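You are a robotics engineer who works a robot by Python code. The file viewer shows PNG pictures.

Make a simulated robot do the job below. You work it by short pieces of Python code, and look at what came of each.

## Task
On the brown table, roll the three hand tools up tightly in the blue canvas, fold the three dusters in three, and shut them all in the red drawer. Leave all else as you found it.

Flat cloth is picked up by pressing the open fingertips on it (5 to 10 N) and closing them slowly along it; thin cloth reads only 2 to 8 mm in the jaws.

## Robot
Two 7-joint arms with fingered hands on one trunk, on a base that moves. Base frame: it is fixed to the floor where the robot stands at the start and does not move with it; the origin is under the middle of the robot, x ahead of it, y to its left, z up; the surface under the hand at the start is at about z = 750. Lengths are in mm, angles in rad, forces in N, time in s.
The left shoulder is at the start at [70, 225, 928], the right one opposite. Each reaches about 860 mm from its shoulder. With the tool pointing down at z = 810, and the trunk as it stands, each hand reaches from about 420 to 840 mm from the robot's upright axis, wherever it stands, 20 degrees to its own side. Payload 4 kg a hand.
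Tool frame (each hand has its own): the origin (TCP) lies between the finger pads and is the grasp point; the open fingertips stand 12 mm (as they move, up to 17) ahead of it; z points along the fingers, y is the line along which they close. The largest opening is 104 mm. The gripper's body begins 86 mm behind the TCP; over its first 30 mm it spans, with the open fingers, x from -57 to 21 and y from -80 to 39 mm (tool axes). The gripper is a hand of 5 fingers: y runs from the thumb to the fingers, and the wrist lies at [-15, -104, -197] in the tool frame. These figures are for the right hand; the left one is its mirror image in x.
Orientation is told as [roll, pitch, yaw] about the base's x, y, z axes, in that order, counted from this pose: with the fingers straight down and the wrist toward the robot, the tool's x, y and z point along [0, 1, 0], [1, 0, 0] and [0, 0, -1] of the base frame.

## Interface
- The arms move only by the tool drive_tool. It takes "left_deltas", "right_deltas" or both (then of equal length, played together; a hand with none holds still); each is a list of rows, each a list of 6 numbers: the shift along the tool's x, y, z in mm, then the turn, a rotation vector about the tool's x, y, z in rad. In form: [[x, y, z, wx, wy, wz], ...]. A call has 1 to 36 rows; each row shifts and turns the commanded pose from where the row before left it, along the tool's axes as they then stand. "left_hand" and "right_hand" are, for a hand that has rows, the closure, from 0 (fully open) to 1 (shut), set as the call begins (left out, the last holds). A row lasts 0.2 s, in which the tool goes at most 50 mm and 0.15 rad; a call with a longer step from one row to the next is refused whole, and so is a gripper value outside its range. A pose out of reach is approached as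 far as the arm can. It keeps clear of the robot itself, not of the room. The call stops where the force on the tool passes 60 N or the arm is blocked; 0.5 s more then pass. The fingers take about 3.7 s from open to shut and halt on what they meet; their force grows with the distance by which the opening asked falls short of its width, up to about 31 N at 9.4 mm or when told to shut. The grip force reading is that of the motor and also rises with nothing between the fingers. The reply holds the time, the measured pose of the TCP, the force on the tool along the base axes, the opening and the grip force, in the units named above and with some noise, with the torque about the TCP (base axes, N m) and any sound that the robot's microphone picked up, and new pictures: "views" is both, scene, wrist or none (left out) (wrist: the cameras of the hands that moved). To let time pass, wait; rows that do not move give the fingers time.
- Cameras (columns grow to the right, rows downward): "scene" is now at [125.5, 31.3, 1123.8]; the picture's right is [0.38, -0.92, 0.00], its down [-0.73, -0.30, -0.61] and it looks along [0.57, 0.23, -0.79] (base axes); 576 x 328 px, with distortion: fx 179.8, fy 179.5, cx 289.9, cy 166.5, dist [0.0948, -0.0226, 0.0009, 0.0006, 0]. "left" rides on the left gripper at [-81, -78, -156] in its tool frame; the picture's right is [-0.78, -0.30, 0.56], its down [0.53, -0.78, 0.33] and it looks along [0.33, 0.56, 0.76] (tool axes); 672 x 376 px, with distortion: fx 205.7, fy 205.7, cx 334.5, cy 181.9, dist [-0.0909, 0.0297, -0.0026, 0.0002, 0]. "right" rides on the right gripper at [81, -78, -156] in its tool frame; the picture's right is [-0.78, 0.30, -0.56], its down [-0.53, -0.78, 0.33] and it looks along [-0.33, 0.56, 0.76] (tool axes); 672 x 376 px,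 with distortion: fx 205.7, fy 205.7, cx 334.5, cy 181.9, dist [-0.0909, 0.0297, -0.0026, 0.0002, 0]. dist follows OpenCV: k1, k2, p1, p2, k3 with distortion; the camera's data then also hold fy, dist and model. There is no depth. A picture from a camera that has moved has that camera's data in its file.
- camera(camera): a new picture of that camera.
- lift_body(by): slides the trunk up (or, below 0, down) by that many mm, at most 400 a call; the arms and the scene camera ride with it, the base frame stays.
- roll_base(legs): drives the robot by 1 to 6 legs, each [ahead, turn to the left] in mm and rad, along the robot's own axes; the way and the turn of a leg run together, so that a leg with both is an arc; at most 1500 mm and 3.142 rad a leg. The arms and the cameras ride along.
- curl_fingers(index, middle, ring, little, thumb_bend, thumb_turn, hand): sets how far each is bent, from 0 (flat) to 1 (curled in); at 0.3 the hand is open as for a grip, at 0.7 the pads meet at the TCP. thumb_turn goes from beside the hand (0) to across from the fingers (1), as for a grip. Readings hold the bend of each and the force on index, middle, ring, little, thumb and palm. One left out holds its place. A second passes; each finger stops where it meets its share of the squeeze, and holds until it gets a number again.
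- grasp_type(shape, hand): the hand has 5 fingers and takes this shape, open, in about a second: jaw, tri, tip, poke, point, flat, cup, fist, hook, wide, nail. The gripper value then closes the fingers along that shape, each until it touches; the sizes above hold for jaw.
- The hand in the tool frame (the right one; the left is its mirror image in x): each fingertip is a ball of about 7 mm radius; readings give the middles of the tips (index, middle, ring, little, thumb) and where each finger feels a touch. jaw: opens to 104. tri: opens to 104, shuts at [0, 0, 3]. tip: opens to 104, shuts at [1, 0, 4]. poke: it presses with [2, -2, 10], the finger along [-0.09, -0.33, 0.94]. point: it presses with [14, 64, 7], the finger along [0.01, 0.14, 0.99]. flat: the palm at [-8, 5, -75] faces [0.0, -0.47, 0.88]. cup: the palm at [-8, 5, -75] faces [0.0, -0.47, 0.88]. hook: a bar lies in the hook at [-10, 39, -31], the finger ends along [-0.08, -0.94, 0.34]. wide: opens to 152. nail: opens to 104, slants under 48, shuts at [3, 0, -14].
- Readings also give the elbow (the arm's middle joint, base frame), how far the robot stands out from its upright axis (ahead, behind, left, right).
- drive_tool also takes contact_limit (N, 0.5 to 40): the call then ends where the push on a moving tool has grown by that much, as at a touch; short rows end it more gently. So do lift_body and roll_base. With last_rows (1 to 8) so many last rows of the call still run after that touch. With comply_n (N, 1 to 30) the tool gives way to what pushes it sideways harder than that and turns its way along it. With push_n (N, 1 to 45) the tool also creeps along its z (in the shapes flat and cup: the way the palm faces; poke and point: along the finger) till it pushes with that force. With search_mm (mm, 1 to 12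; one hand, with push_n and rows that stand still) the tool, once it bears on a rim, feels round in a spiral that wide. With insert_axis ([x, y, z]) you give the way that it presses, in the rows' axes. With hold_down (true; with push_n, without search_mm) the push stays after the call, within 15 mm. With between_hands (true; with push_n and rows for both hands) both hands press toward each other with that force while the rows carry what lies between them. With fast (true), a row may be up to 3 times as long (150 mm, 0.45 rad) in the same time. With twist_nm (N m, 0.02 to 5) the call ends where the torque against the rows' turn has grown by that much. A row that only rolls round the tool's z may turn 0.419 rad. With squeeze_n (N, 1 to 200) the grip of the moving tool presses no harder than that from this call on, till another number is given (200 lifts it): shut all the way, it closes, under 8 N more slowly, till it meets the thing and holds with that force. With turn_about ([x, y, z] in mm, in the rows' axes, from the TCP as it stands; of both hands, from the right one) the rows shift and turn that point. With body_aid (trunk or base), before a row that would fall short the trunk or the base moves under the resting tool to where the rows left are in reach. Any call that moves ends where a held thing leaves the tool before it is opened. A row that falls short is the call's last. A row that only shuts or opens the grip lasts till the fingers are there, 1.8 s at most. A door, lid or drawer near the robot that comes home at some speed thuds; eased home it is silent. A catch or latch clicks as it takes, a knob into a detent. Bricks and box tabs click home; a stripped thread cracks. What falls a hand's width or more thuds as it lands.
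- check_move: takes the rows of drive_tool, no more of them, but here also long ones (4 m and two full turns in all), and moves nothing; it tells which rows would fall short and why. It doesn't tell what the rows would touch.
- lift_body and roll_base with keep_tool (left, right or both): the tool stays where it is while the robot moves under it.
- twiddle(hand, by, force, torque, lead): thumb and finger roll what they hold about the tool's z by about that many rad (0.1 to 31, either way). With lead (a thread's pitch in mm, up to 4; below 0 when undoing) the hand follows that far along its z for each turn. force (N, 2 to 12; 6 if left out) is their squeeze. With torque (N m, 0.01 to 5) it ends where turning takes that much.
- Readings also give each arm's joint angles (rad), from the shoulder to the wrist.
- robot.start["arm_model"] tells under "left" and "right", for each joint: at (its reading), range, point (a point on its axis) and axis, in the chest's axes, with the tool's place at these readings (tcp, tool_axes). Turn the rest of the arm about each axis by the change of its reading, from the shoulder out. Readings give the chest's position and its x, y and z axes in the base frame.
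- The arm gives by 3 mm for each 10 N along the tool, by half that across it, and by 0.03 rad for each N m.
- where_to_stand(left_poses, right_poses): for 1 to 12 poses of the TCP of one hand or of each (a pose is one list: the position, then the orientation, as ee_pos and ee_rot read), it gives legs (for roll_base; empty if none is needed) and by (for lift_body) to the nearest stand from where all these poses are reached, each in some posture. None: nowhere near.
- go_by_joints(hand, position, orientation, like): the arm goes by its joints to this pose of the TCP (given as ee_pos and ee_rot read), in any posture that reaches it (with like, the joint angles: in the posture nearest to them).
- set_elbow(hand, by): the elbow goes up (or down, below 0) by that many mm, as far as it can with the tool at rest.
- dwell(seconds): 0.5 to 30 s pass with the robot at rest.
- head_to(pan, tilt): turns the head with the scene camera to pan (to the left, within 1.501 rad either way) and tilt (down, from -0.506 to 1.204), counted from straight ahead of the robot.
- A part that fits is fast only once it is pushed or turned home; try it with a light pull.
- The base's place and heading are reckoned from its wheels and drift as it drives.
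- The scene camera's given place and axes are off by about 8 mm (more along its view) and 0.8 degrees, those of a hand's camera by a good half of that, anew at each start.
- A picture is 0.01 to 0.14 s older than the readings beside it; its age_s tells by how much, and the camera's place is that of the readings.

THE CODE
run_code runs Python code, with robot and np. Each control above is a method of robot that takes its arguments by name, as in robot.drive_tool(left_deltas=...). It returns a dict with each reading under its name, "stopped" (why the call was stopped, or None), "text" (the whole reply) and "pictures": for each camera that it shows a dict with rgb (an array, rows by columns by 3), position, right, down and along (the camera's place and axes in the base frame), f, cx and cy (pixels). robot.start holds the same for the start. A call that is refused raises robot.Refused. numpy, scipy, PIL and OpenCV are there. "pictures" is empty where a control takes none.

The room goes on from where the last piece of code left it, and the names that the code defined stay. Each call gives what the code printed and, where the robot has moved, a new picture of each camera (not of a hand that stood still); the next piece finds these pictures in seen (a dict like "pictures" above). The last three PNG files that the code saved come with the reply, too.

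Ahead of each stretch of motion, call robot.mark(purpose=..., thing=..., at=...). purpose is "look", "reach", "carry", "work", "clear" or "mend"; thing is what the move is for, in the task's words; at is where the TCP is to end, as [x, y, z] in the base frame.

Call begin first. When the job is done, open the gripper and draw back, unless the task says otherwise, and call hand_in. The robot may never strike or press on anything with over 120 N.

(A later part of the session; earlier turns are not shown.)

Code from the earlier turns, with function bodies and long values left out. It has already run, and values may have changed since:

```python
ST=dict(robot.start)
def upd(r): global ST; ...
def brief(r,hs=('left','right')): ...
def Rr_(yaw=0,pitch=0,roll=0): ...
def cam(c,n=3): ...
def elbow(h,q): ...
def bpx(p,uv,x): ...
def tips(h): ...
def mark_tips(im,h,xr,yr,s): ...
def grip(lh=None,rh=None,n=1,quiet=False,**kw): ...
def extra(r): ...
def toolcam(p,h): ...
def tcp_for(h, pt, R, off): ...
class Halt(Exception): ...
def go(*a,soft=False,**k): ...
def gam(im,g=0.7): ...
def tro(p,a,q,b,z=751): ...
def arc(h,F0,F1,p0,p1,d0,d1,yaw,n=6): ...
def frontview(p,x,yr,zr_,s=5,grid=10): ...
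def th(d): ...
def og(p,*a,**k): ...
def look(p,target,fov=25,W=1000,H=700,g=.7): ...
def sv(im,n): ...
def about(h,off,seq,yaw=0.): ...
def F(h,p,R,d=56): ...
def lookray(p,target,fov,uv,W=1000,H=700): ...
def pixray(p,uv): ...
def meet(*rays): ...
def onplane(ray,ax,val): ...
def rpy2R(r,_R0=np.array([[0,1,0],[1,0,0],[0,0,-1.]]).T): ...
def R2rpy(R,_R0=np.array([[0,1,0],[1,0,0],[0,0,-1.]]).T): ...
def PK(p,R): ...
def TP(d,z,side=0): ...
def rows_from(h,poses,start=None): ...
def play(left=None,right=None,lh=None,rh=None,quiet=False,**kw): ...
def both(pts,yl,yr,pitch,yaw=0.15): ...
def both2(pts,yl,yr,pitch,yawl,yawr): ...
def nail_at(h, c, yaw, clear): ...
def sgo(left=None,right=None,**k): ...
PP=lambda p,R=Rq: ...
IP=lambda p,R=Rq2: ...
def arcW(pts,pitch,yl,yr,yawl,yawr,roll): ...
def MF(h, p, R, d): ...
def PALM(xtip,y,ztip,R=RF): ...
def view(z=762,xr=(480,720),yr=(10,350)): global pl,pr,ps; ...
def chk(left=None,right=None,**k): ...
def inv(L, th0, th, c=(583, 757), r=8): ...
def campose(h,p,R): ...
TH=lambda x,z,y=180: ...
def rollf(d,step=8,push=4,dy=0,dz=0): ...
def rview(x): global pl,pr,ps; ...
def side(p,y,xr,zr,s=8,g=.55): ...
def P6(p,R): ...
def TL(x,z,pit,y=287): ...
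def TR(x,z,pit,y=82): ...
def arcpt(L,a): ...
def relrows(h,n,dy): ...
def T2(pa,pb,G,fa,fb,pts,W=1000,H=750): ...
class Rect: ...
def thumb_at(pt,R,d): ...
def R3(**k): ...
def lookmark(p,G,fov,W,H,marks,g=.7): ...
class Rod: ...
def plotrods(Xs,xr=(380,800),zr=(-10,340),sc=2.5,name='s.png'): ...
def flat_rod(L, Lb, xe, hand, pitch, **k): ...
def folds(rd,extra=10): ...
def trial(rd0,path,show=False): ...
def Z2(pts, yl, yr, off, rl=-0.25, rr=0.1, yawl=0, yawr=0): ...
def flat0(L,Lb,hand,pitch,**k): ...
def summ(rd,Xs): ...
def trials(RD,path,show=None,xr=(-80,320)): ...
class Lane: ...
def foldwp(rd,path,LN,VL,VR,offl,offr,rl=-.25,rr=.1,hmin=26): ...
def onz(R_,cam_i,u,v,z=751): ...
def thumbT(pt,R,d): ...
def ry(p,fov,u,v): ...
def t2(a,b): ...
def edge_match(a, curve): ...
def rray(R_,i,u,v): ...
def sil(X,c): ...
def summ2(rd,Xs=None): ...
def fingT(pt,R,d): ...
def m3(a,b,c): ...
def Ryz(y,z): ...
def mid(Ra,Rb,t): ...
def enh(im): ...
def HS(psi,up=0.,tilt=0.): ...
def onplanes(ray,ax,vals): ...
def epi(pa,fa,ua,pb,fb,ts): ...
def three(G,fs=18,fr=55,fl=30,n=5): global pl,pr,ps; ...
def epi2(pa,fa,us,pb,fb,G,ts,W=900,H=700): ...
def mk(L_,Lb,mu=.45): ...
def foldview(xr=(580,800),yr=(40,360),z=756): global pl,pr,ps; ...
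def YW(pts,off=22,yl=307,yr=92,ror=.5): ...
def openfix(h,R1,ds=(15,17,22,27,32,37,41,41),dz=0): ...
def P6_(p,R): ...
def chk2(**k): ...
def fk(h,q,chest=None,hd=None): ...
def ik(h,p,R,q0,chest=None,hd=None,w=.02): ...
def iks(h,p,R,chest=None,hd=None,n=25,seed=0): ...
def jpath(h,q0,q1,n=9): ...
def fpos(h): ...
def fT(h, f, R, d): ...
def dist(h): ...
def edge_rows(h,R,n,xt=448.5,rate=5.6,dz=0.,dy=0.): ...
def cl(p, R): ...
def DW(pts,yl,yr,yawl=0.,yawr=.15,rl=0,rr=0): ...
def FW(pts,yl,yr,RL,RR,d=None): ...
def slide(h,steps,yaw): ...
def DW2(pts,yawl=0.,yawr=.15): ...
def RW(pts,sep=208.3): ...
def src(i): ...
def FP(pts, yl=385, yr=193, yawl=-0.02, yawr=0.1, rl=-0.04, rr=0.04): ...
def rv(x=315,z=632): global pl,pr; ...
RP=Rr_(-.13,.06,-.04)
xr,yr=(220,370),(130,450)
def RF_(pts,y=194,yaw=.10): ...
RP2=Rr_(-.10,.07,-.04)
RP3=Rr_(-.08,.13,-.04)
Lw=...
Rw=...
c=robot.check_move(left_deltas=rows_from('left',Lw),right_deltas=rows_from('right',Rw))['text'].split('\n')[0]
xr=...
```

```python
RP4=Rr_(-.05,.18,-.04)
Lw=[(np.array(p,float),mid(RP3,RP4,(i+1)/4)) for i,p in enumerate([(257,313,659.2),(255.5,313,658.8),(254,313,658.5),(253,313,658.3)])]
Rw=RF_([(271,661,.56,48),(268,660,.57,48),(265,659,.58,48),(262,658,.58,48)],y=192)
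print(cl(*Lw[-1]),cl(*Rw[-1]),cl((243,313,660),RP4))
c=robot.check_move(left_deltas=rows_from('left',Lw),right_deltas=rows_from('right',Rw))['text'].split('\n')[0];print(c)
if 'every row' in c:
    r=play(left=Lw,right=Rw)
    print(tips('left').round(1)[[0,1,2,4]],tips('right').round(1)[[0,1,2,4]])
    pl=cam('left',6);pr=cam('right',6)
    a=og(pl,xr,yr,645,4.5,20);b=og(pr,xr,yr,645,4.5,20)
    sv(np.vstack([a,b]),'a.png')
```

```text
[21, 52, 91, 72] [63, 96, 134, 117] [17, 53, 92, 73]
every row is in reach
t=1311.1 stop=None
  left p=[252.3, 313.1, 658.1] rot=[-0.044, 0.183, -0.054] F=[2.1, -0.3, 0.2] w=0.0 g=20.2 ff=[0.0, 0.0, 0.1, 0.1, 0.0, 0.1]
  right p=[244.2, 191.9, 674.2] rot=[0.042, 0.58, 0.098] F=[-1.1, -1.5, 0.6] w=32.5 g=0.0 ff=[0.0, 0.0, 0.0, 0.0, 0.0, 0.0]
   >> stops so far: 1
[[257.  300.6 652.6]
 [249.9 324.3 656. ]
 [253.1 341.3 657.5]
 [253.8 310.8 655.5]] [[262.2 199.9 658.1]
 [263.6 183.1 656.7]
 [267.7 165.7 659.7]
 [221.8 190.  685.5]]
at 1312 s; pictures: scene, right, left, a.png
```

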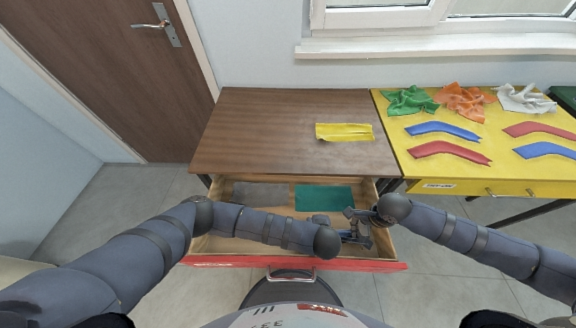

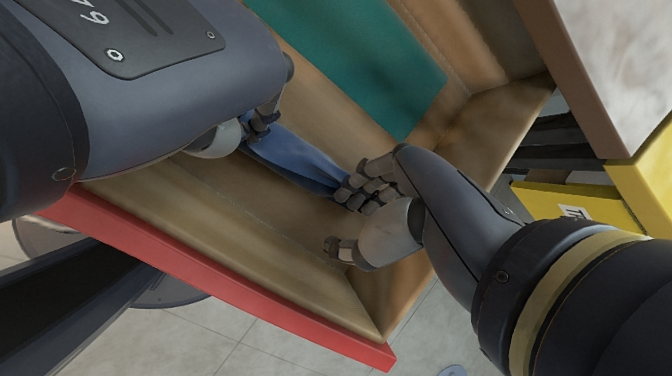

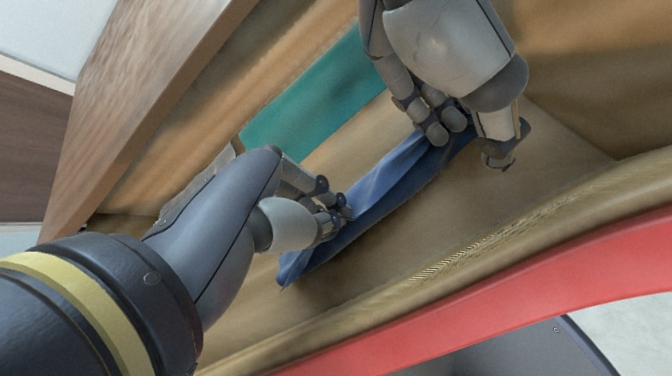

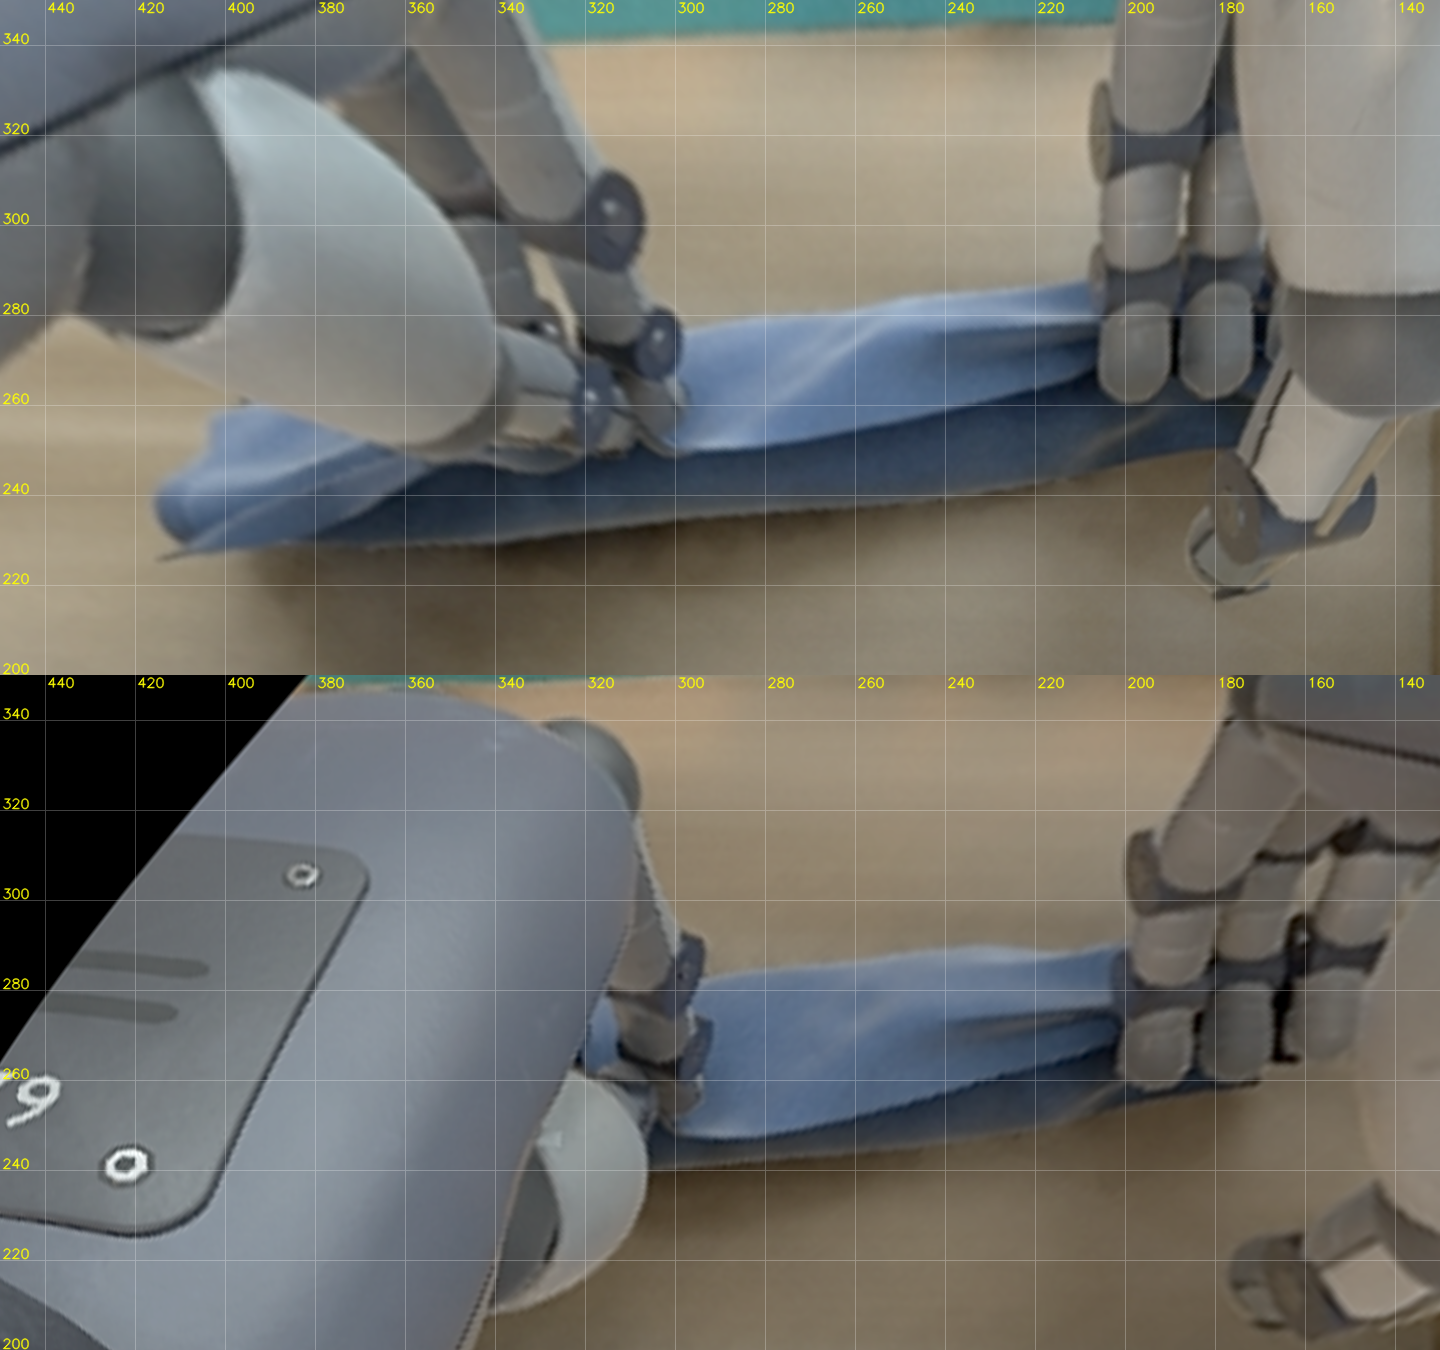

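```python
robot.mark(purpose='clear',thing='canvas roll',at=[245,313,700])
RP5=Rr_(-.05,.22,-.04)
Lw=[(np.array(p,float),mid(RP4,RP5,min(1,(i+1)/5))) for i,p in enumerate([(251.5,313,658.3),(250,313,658.6),(247.5,313,659),(245,313,659.6),(242.5,313,660.3),(241,313,660.8),(241,313,660.8)])]
print(cl(*Lw[-1]))
r=play(left=Lw,lh=.85,squeeze_n=200)
print(tips('left').round(1)[[0,1,2,4]])
pl=cam('left',6);pr=cam('right',6)
a=og(pl,xr,yr,645,4.5,20);b=og(pr,xr,yr,645,4.5,20)
sv(np.vstack([a,b]),'a.png')
sv(enh(look(pl,(255,310,648),60,1200,800,.6)),'b.png')
```

```text
[20, 56, 96, 76]
t=1313.3 stop=None
  left p=[241.1, 312.6, 661.0] rot=[-0.035, 0.218, -0.044] F=[2.5, 0.1, -1.9] w=15.8 g=0.1 ff=[0.1, 0.1, 0.1, 0.1, 0.1, 0.0]
   >> stops so far: 1
[[254.8 305.7 653.9]
 [254.9 322.1 654. ]
 [256.9 340.3 656.8]
 [225.3 312.2 661.6]]
at 1313 s; pictures: scene, left, a.png, b.png
```

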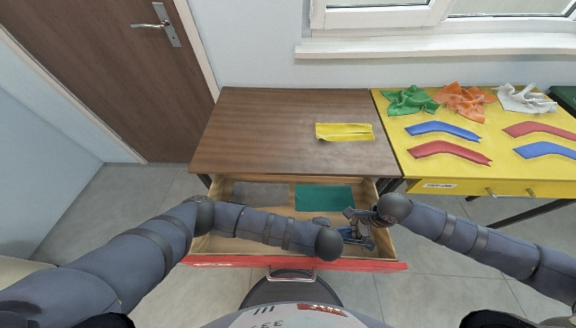

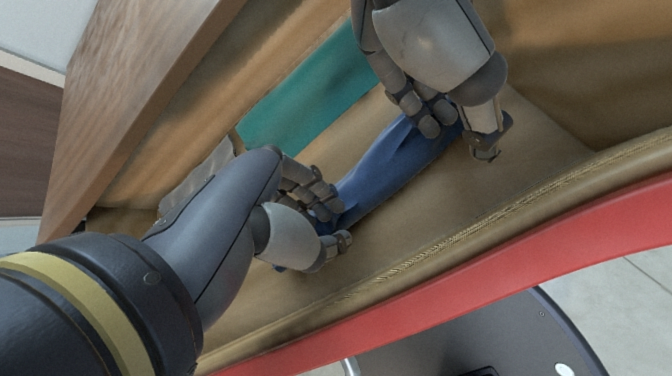

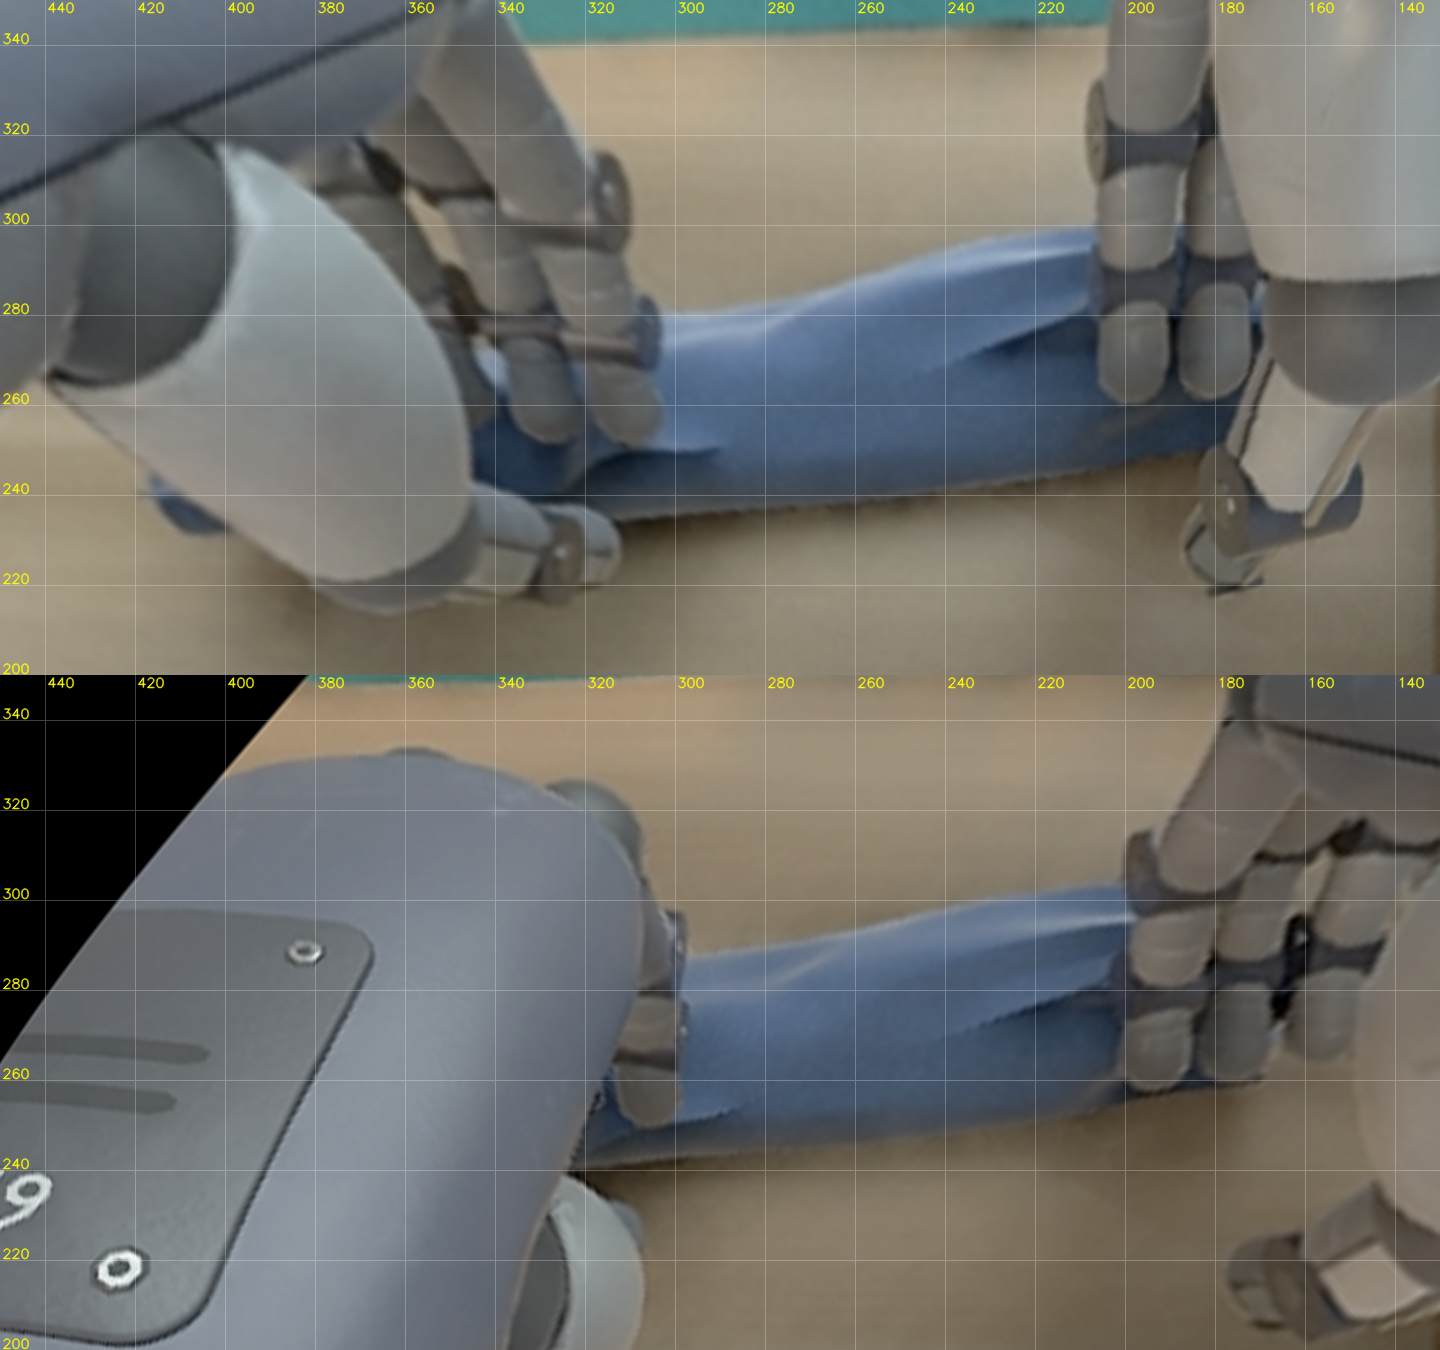

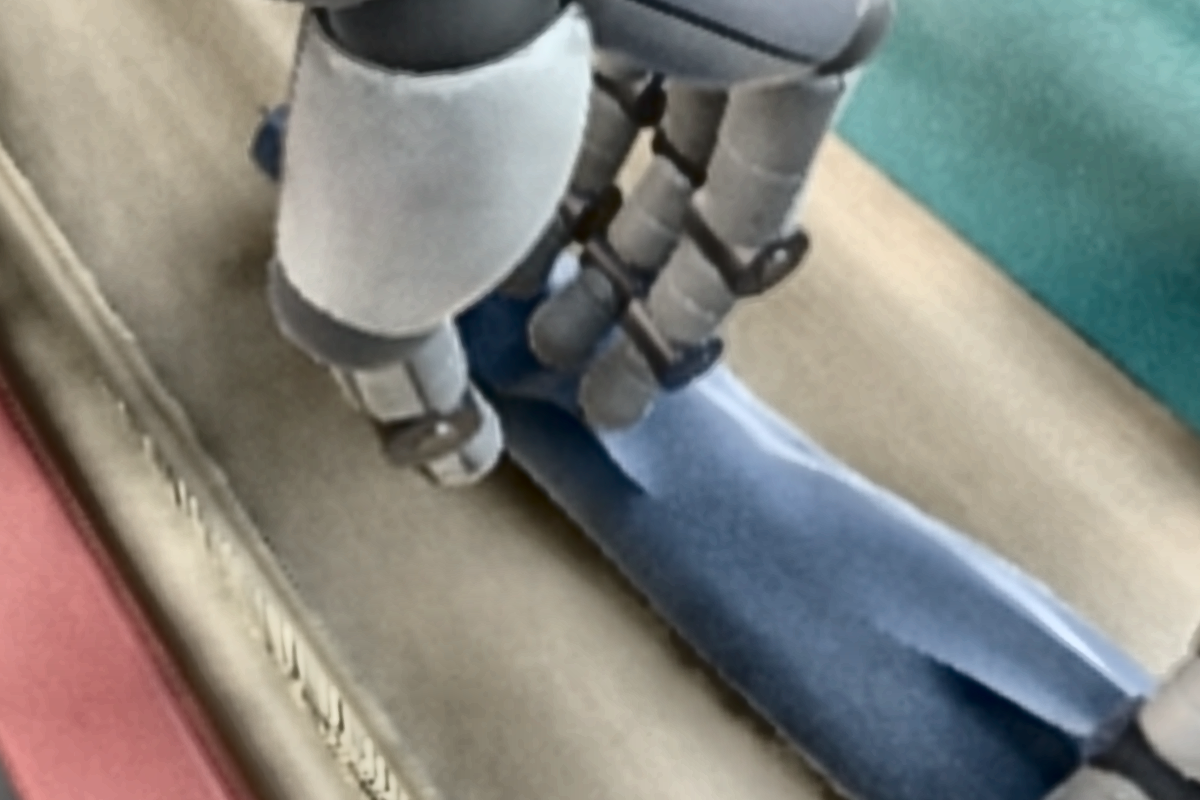

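```python
RL6=Rr_(0,.25,-.02)
Lw=[(np.array(p,float),mid(RP5,RL6,min(1,(i+1)/8))) for i,p in enumerate([(240,313,666),(240,314,674),(241,318,685),(245,328,698),(252,345,710),(260,365,718),(268,385,722),(272,398,724)])]
Rw=RF_([(261,662,.58,48),(261,668,.57,48),(263,675,.55,48),(268,682,.5,48),(276,686,.45,48),(286,688,.4,48),(296,688,.35,48),(304,686,.3,48)],y=196)
c=robot.check_move(left_deltas=rows_from('left',Lw),right_deltas=rows_from('right',Rw))['text'].split('\n')[0];print(c)
if 'every row' in c:
    r=play(left=Lw,right=Rw)
    pl=cam('left',6);pr=cam('right',6);print(pl['position'],pr['position'])
    a=og(pl,xr,yr,640,4.5,20);b=og(pr,xr,yr,640,4.5,20)
    sv(np.vstack([a,b]),'a.png')
    sv(np.hstack([enh(look(pl,(275,200,645),26,950,700,.6)),enh(look(pr,(275,200,645),34,950,700,.6))]),'b.png')
```

```text
every row is in reach
t=1315.5 stop=None
  left p=[272.0, 398.6, 723.8] rot=[-0.023, 0.253, 0.0] F=[1.9, 0.0, -0.4] w=15.8 g=0.1 ff=[0.0, 0.1, 0.1, 0.0, 0.0, 0.1]
  right p=[282.2, 196.3, 697.4] rot=[0.04, 0.302, 0.098] F=[-1.0, 0.6, 0.1] w=32.5 g=0.1 ff=[0.0, 0.1, 0.0, 0.0, 0.1, 0.0]
   >> stops so far: 1
[239.19861783 320.74514714 895.07745776] [244.72516167 272.97226997 877.14463962]
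at 1316 s; pictures: scene, right, left, a.png, b.png
```

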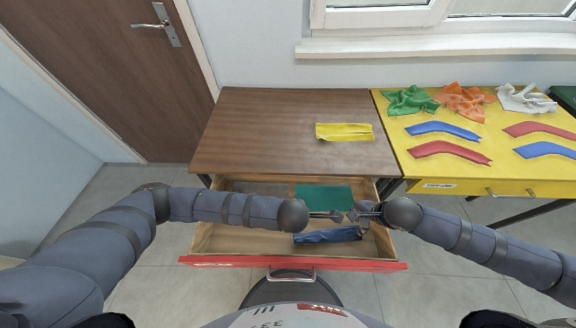

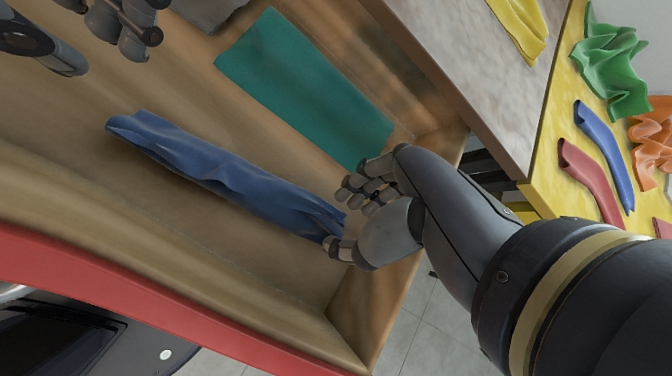

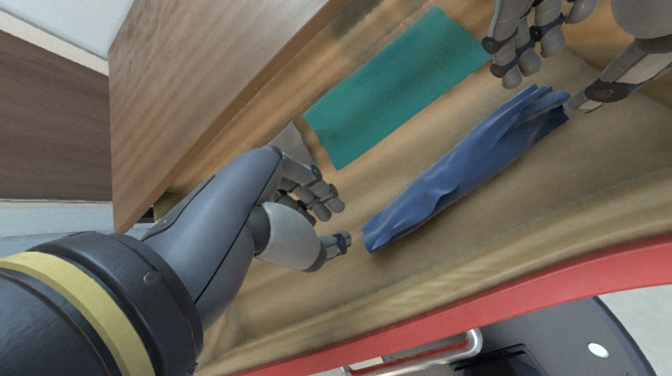

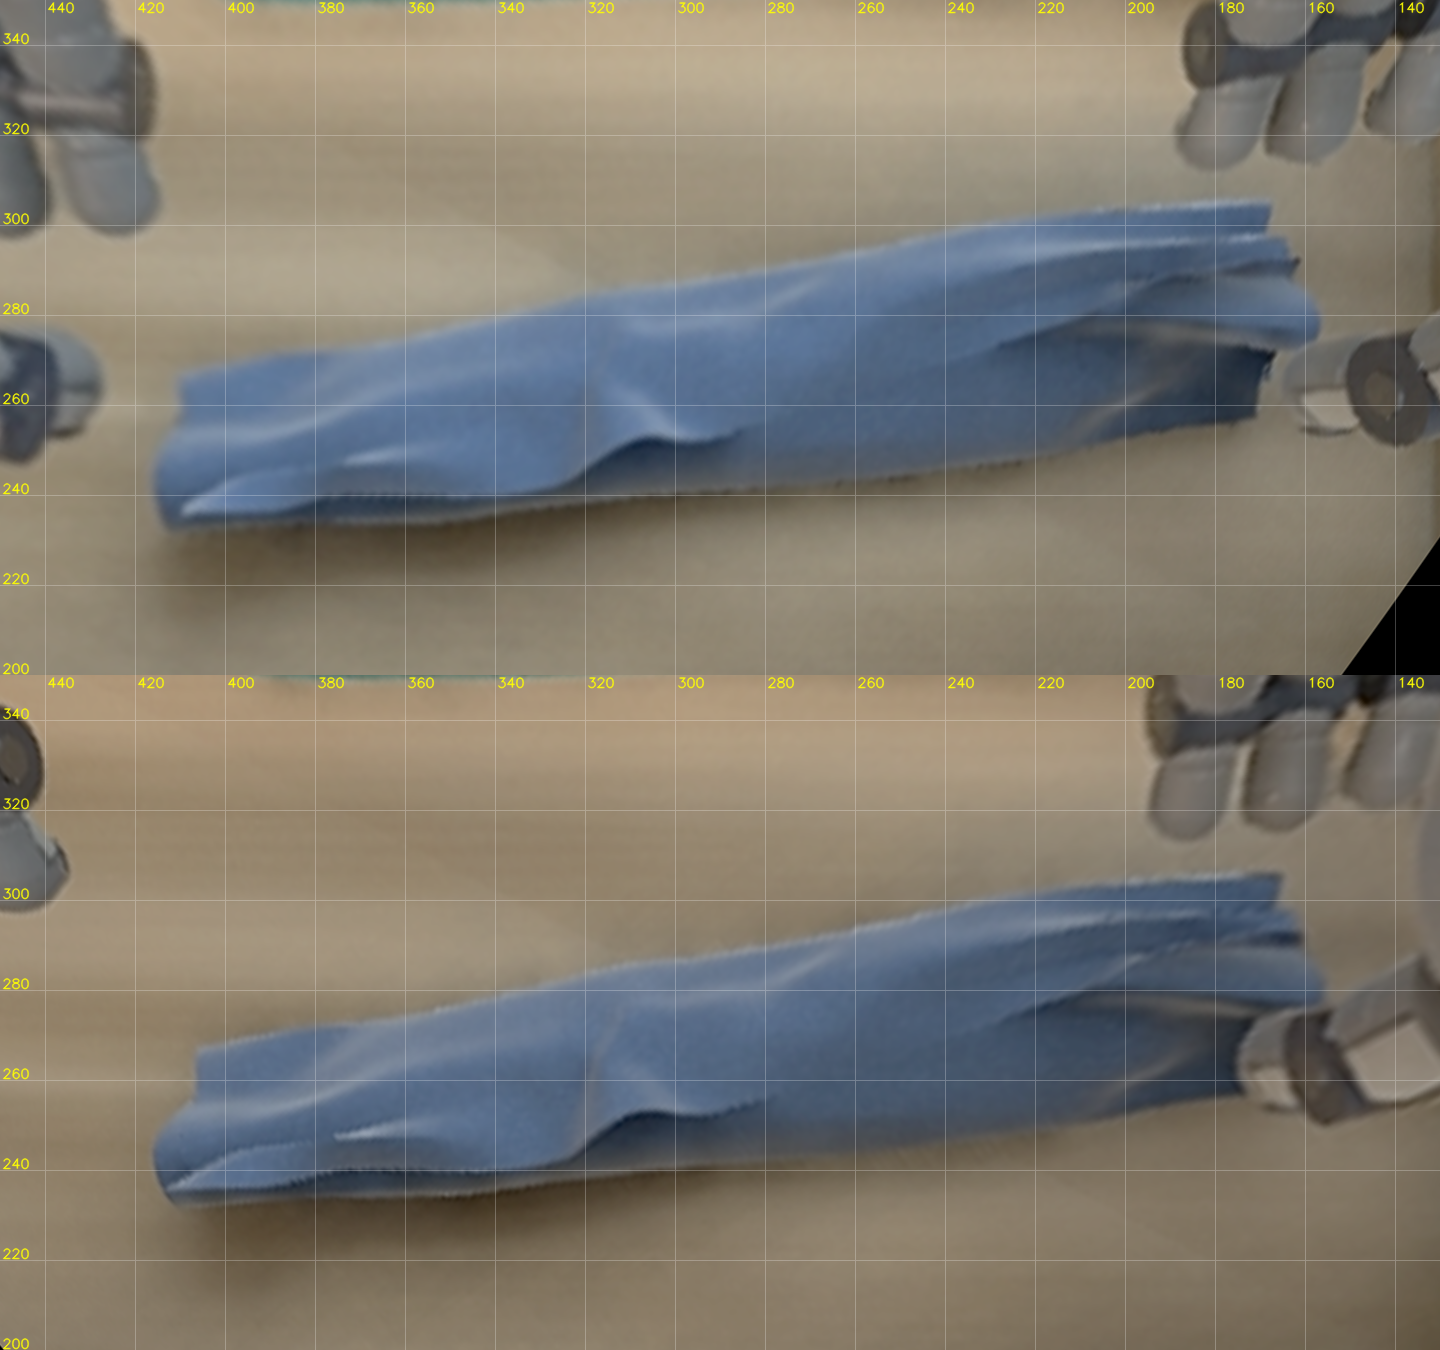

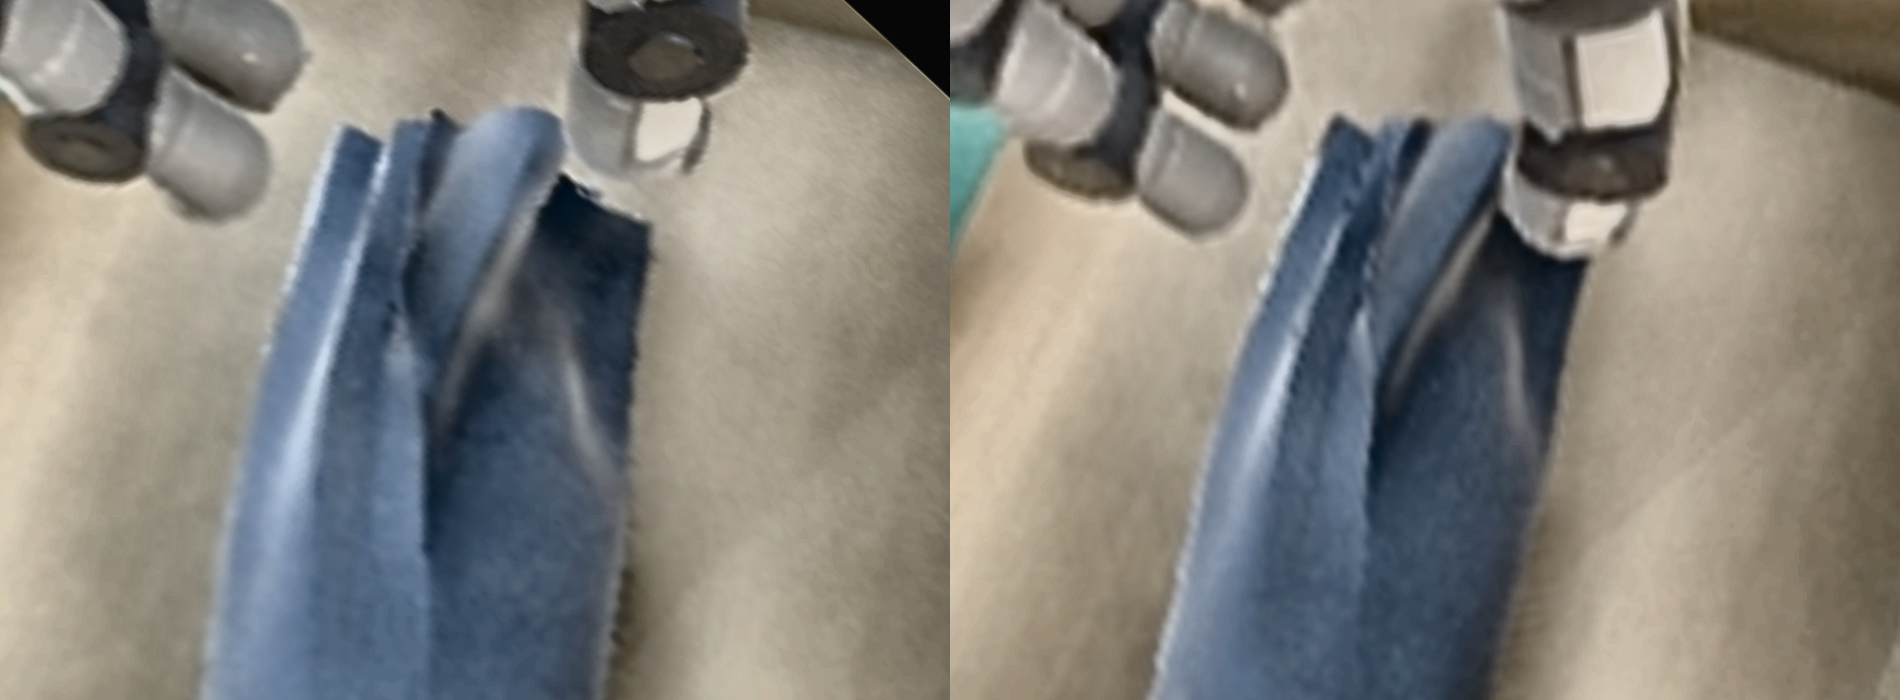

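```python
def YW(yawl,yawr,dy):
    Rl=Rr_(yawl,.03,0);Rr2=Rr_(yawr,.03,0)
    L=[((300,395,790),Rr_(0,.2,0)),((450,340,825),Rl),(fT('left',(664,291,795),Rl,60),Rl),(fT('left',(664,291,759),Rl,60),Rl),(fT('left',(506,291+dy,759),Rr_(0,.03,0),60),Rr_(0,.03,0)),(fT('left',(494,291+dy,759),Rr_(0,-.68,0),60),Rr_(0,-.68,0)),((450,291+dy,759),Rr_(0,-.68,0)),((420,291+dy,840),Rr_(0,-.55,0))]
    R_=[((305,196,790),Rr_(.1,.2,0)),((450,150,825),Rr2),(fT('right',(664,100,795),Rr2,60),Rr2),(fT('right',(664,100,759),Rr2,60),Rr2),(fT('right',(506,100+dy,759),Rr_(.15,.03,0),60),Rr_(.15,.03,0)),(fT('right',(494,100+dy,759),Rr_(.15,-.68,0),60),Rr_(.15,-.68,0)),((450,100+dy,759),Rr_(.15,-.68,0)),((420,100+dy,840),Rr_(.15,-.55,0))]
    return dict(left=L,right=R_)
for a_ in[(-.15,.05,0),(-.3,0,0),(-.3,0,60),(-.45,0,60),(-.3,0,120)]:
    print(a_,chk2(**YW(*a_)))
print(ST['robot x, y, heading'],ST['chest position'],[ (k,ST[k]) for k in ST if 'stands out' in k or 'ahead' in k])
```

```text
(-0.15, 0.05, 0) 37 left hand would fall short: row 17, 18 (row 17: the arm would meet the robot's body; short by 23.0 mm and 0.0 rad; another posture of the arm reaches the last pose
(-0.3, 0, 0) 37 left hand would fall short: row 18 (row 18: the arm would meet the robot's body; short by 12.0 mm and 0.017 rad; another posture of the arm reaches the last pose
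(-0.3, 0, 60) 37 left hand would fall short: row 17 (row 17: the arm would meet the robot's body; short by 5.0 mm and 0.0 rad; another posture of the arm reaches the last pose
(-0.45, 0, 60) 37 every row is in reach
(-0.3, 0, 120) 39 left hand would fall short: row 17 (row 17: the arm would meet the robot's body; short by 10.0 mm and 0.0 rad; another posture of the arm reaches the last pose
[-60.6, 412.9, 0.033] [-57.6, 408.9, 1140.1] [('stands out', [400.0, 270.0, 370.0, 580.0])]
at 1316 s; pictures: scene
```

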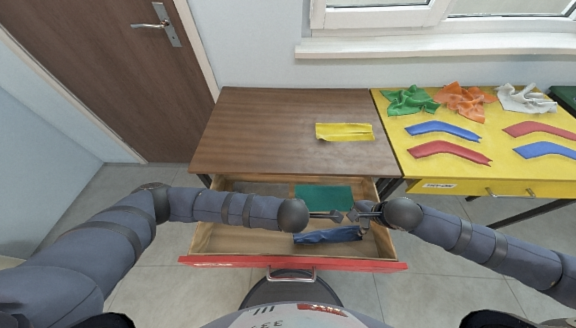

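```python
def shift(W,d): return {h:[(np.array(p,float)+d,R) for p,R in W[h]] for h in W}
lay=DW2([(400,832,-.4,560,375),(370,800,-.2,655,470),(350,730,-.05,655,470),(345,700,0,655,470),(305,662,.08,655,470),(275,640,.12,655,470),(255,640,.2,655,470)])
for dz in (40,60,80):
    for a_ in[(-.05,.12,0),(-.12,.08,30)]:
        W=YW(*a_); print(dz,a_,chk2(**shift(W,[0,0,dz])))
    print('  lay',chk2(**shift({h:[((320,398 if h=='left' else 196,800),Rr_(0 if h=='left' else .15,-.1,0))]+lay[h] for h in lay},[0,0,dz])))
```

```text
40 (-0.05, 0.12, 0) 39 left hand would fall short: row 18 (row 18: the arm would meet the robot's body; short by 27.0 mm and 0.0 rad; another posture of the arm reaches the last pose
40 (-0.12, 0.08, 30) 39 left hand would fall short: row 18 (row 18: the arm would meet the robot's body; short by 4.0 mm and 0.0 rad; another posture of the arm reaches the last pose
  lay 23 right hand would fall short: row 4, 5 (row 4: joint 4 at its end (1 is at the shoulder); short by 14.0 mm and 0.035 rad; the last pose is in reach with the trunk moved by 100.0 mm
60 (-0.05, 0.12, 0) 39 every row is in reach
60 (-0.12, 0.08, 30) 39 every row is in reach
  lay 24 right hand would fall short: row 4, 5, 6 (row 4: joint 4 at its end (1 is at the shoulder); short by 17.0 mm and 0.035 rad; the last pose is in reach with the trunk moved by 100.0 mm
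80 (-0.05, 0.12, 0) 40 right hand would fall short: row 5, 6 (row 5: joint 4 at its end (1 is at the shoulder); short by 9.0 mm and 0.017 rad; another posture of the arm reaches the last pose
80 (-0.12, 0.08, 30) 40 right hand would fall short: row 5, 6 (row 5: joint 4 at its end (1 is at the shoulder); short by 9.0 mm and 0.017 rad; another posture of the arm reaches the last pose
  lay 25 right hand would fall short: row 4, 5, 6, 7 (row 4: joint 4 at its end (1 is at the shoulder); short by 19.0 mm and 0.035 rad; the last pose is in reach with the trunk moved by 100.0 mm
at 1316 s; pictures: scene
```

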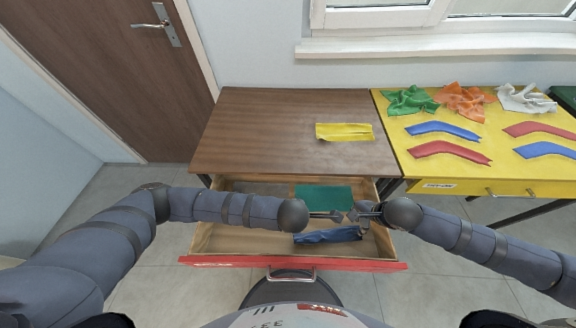

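```python
robot.mark(purpose='reach',thing='yellow duster',at=[634,195,765])
Rl=Rr_(-.08,.03,0);Rr2=Rr_(.10,.03,0)
W=dict(left=[((310,395,770),Rr_(0,.2,0)),((420,355,835),Rr_(-.04,.1,0)),((560,305,858),Rl)],right=[((320,196,765),Rr_(.1,.22,.02)),((425,155,832),Rr_(.1,.1,0)),((560,108,858),Rr2)])
r=sgo(**W,v=35,lh=.567,rh=.567)
r=upd(robot.lift_body(by=-60));brief(r);print(ST['left_elbow'],ST['right_elbow'],ST['chest position'])
W=dict(left=[(fT('left',(655,293,790),Rl,60),Rl)],right=[(fT('right',(655,100,790),Rr2,60),Rr2)])
r=sgo(**W,v=20)
pl=cam('left',8);pr=cam('right',8);ps=cam('scene',4)
xr,yr=(600,760),(50,340)
a=og(pl,xr,yr,754,5,20);b=og(pr,xr,yr,754,5,20)
for im in(a,b): mark_tips(im,'left',xr,yr,5);mark_tips(im,'right',xr,yr,5)
sv(np.vstack([a,b]),'a.png')
sv(np.vstack([enh(look(pl,(670,195,755),80,1500,560,1.3)),enh(look(pr,(670,195,755),80,1500,560,1.3))]),'b.png')
```

```text
t=1318.6 stop=None
  left p=[559.5, 303.2, 858.5] rot=[0.002, 0.026, -0.084] F=[2.0, -0.7, -0.3] w=44.0 g=0.1 ff=[0.1, 0.0, 0.0, 0.1, 0.1, 0.0]
  right p=[559.4, 109.0, 859.2] rot=[0.003, 0.025, 0.107] F=[-0.2, 1.0, -0.4] w=41.5 g=0.0 ff=[0.0, 0.0, 0.0, 0.0, 0.0, 0.1]
   >> stops so far: 1
t=1319.9 stop=None
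  left p=[559.8, 303.4, 799.9] rot=[0.0, 0.024, -0.084] F=[1.3, 0.3, 0.5] w=44.0 g=0.0 ff=[0.0, 0.0, 0.0, 0.0, 0.0, 0.0]
  right p=[559.8, 108.3, 800.1] rot=[0.003, 0.023, 0.107] F=[-0.7, -2.6, -0.2] w=41.5 g=0.1 ff=[0.1, 0.0, 0.1, 0.0, 0.0, 0.0]
[324.0, 605.0, 1001.0] [192.0, -61.0, 946.0] [-57.9, 409.1, 1080.9]
t=1321.2 stop=None
  left p=[625.2, 292.9, 793.4] rot=[0.003, 0.031, -0.082] F=[1.9, 0.6, -0.3] w=44.0 g=0.1 ff=[0.1, 0.1, 0.0, 0.0, 0.0, 0.1]
  right p=[625.3, 99.1, 793.8] rot=[-0.004, 0.03, 0.098] F=[-0.9, -2.2, -1.0] w=41.5 g=0.0 ff=[0.0, 0.0, 0.0, 0.1, 0.0, 0.1]
   >> stops so far: 1
at 1321 s; pictures: scene, right, left, a.png, b.png
```

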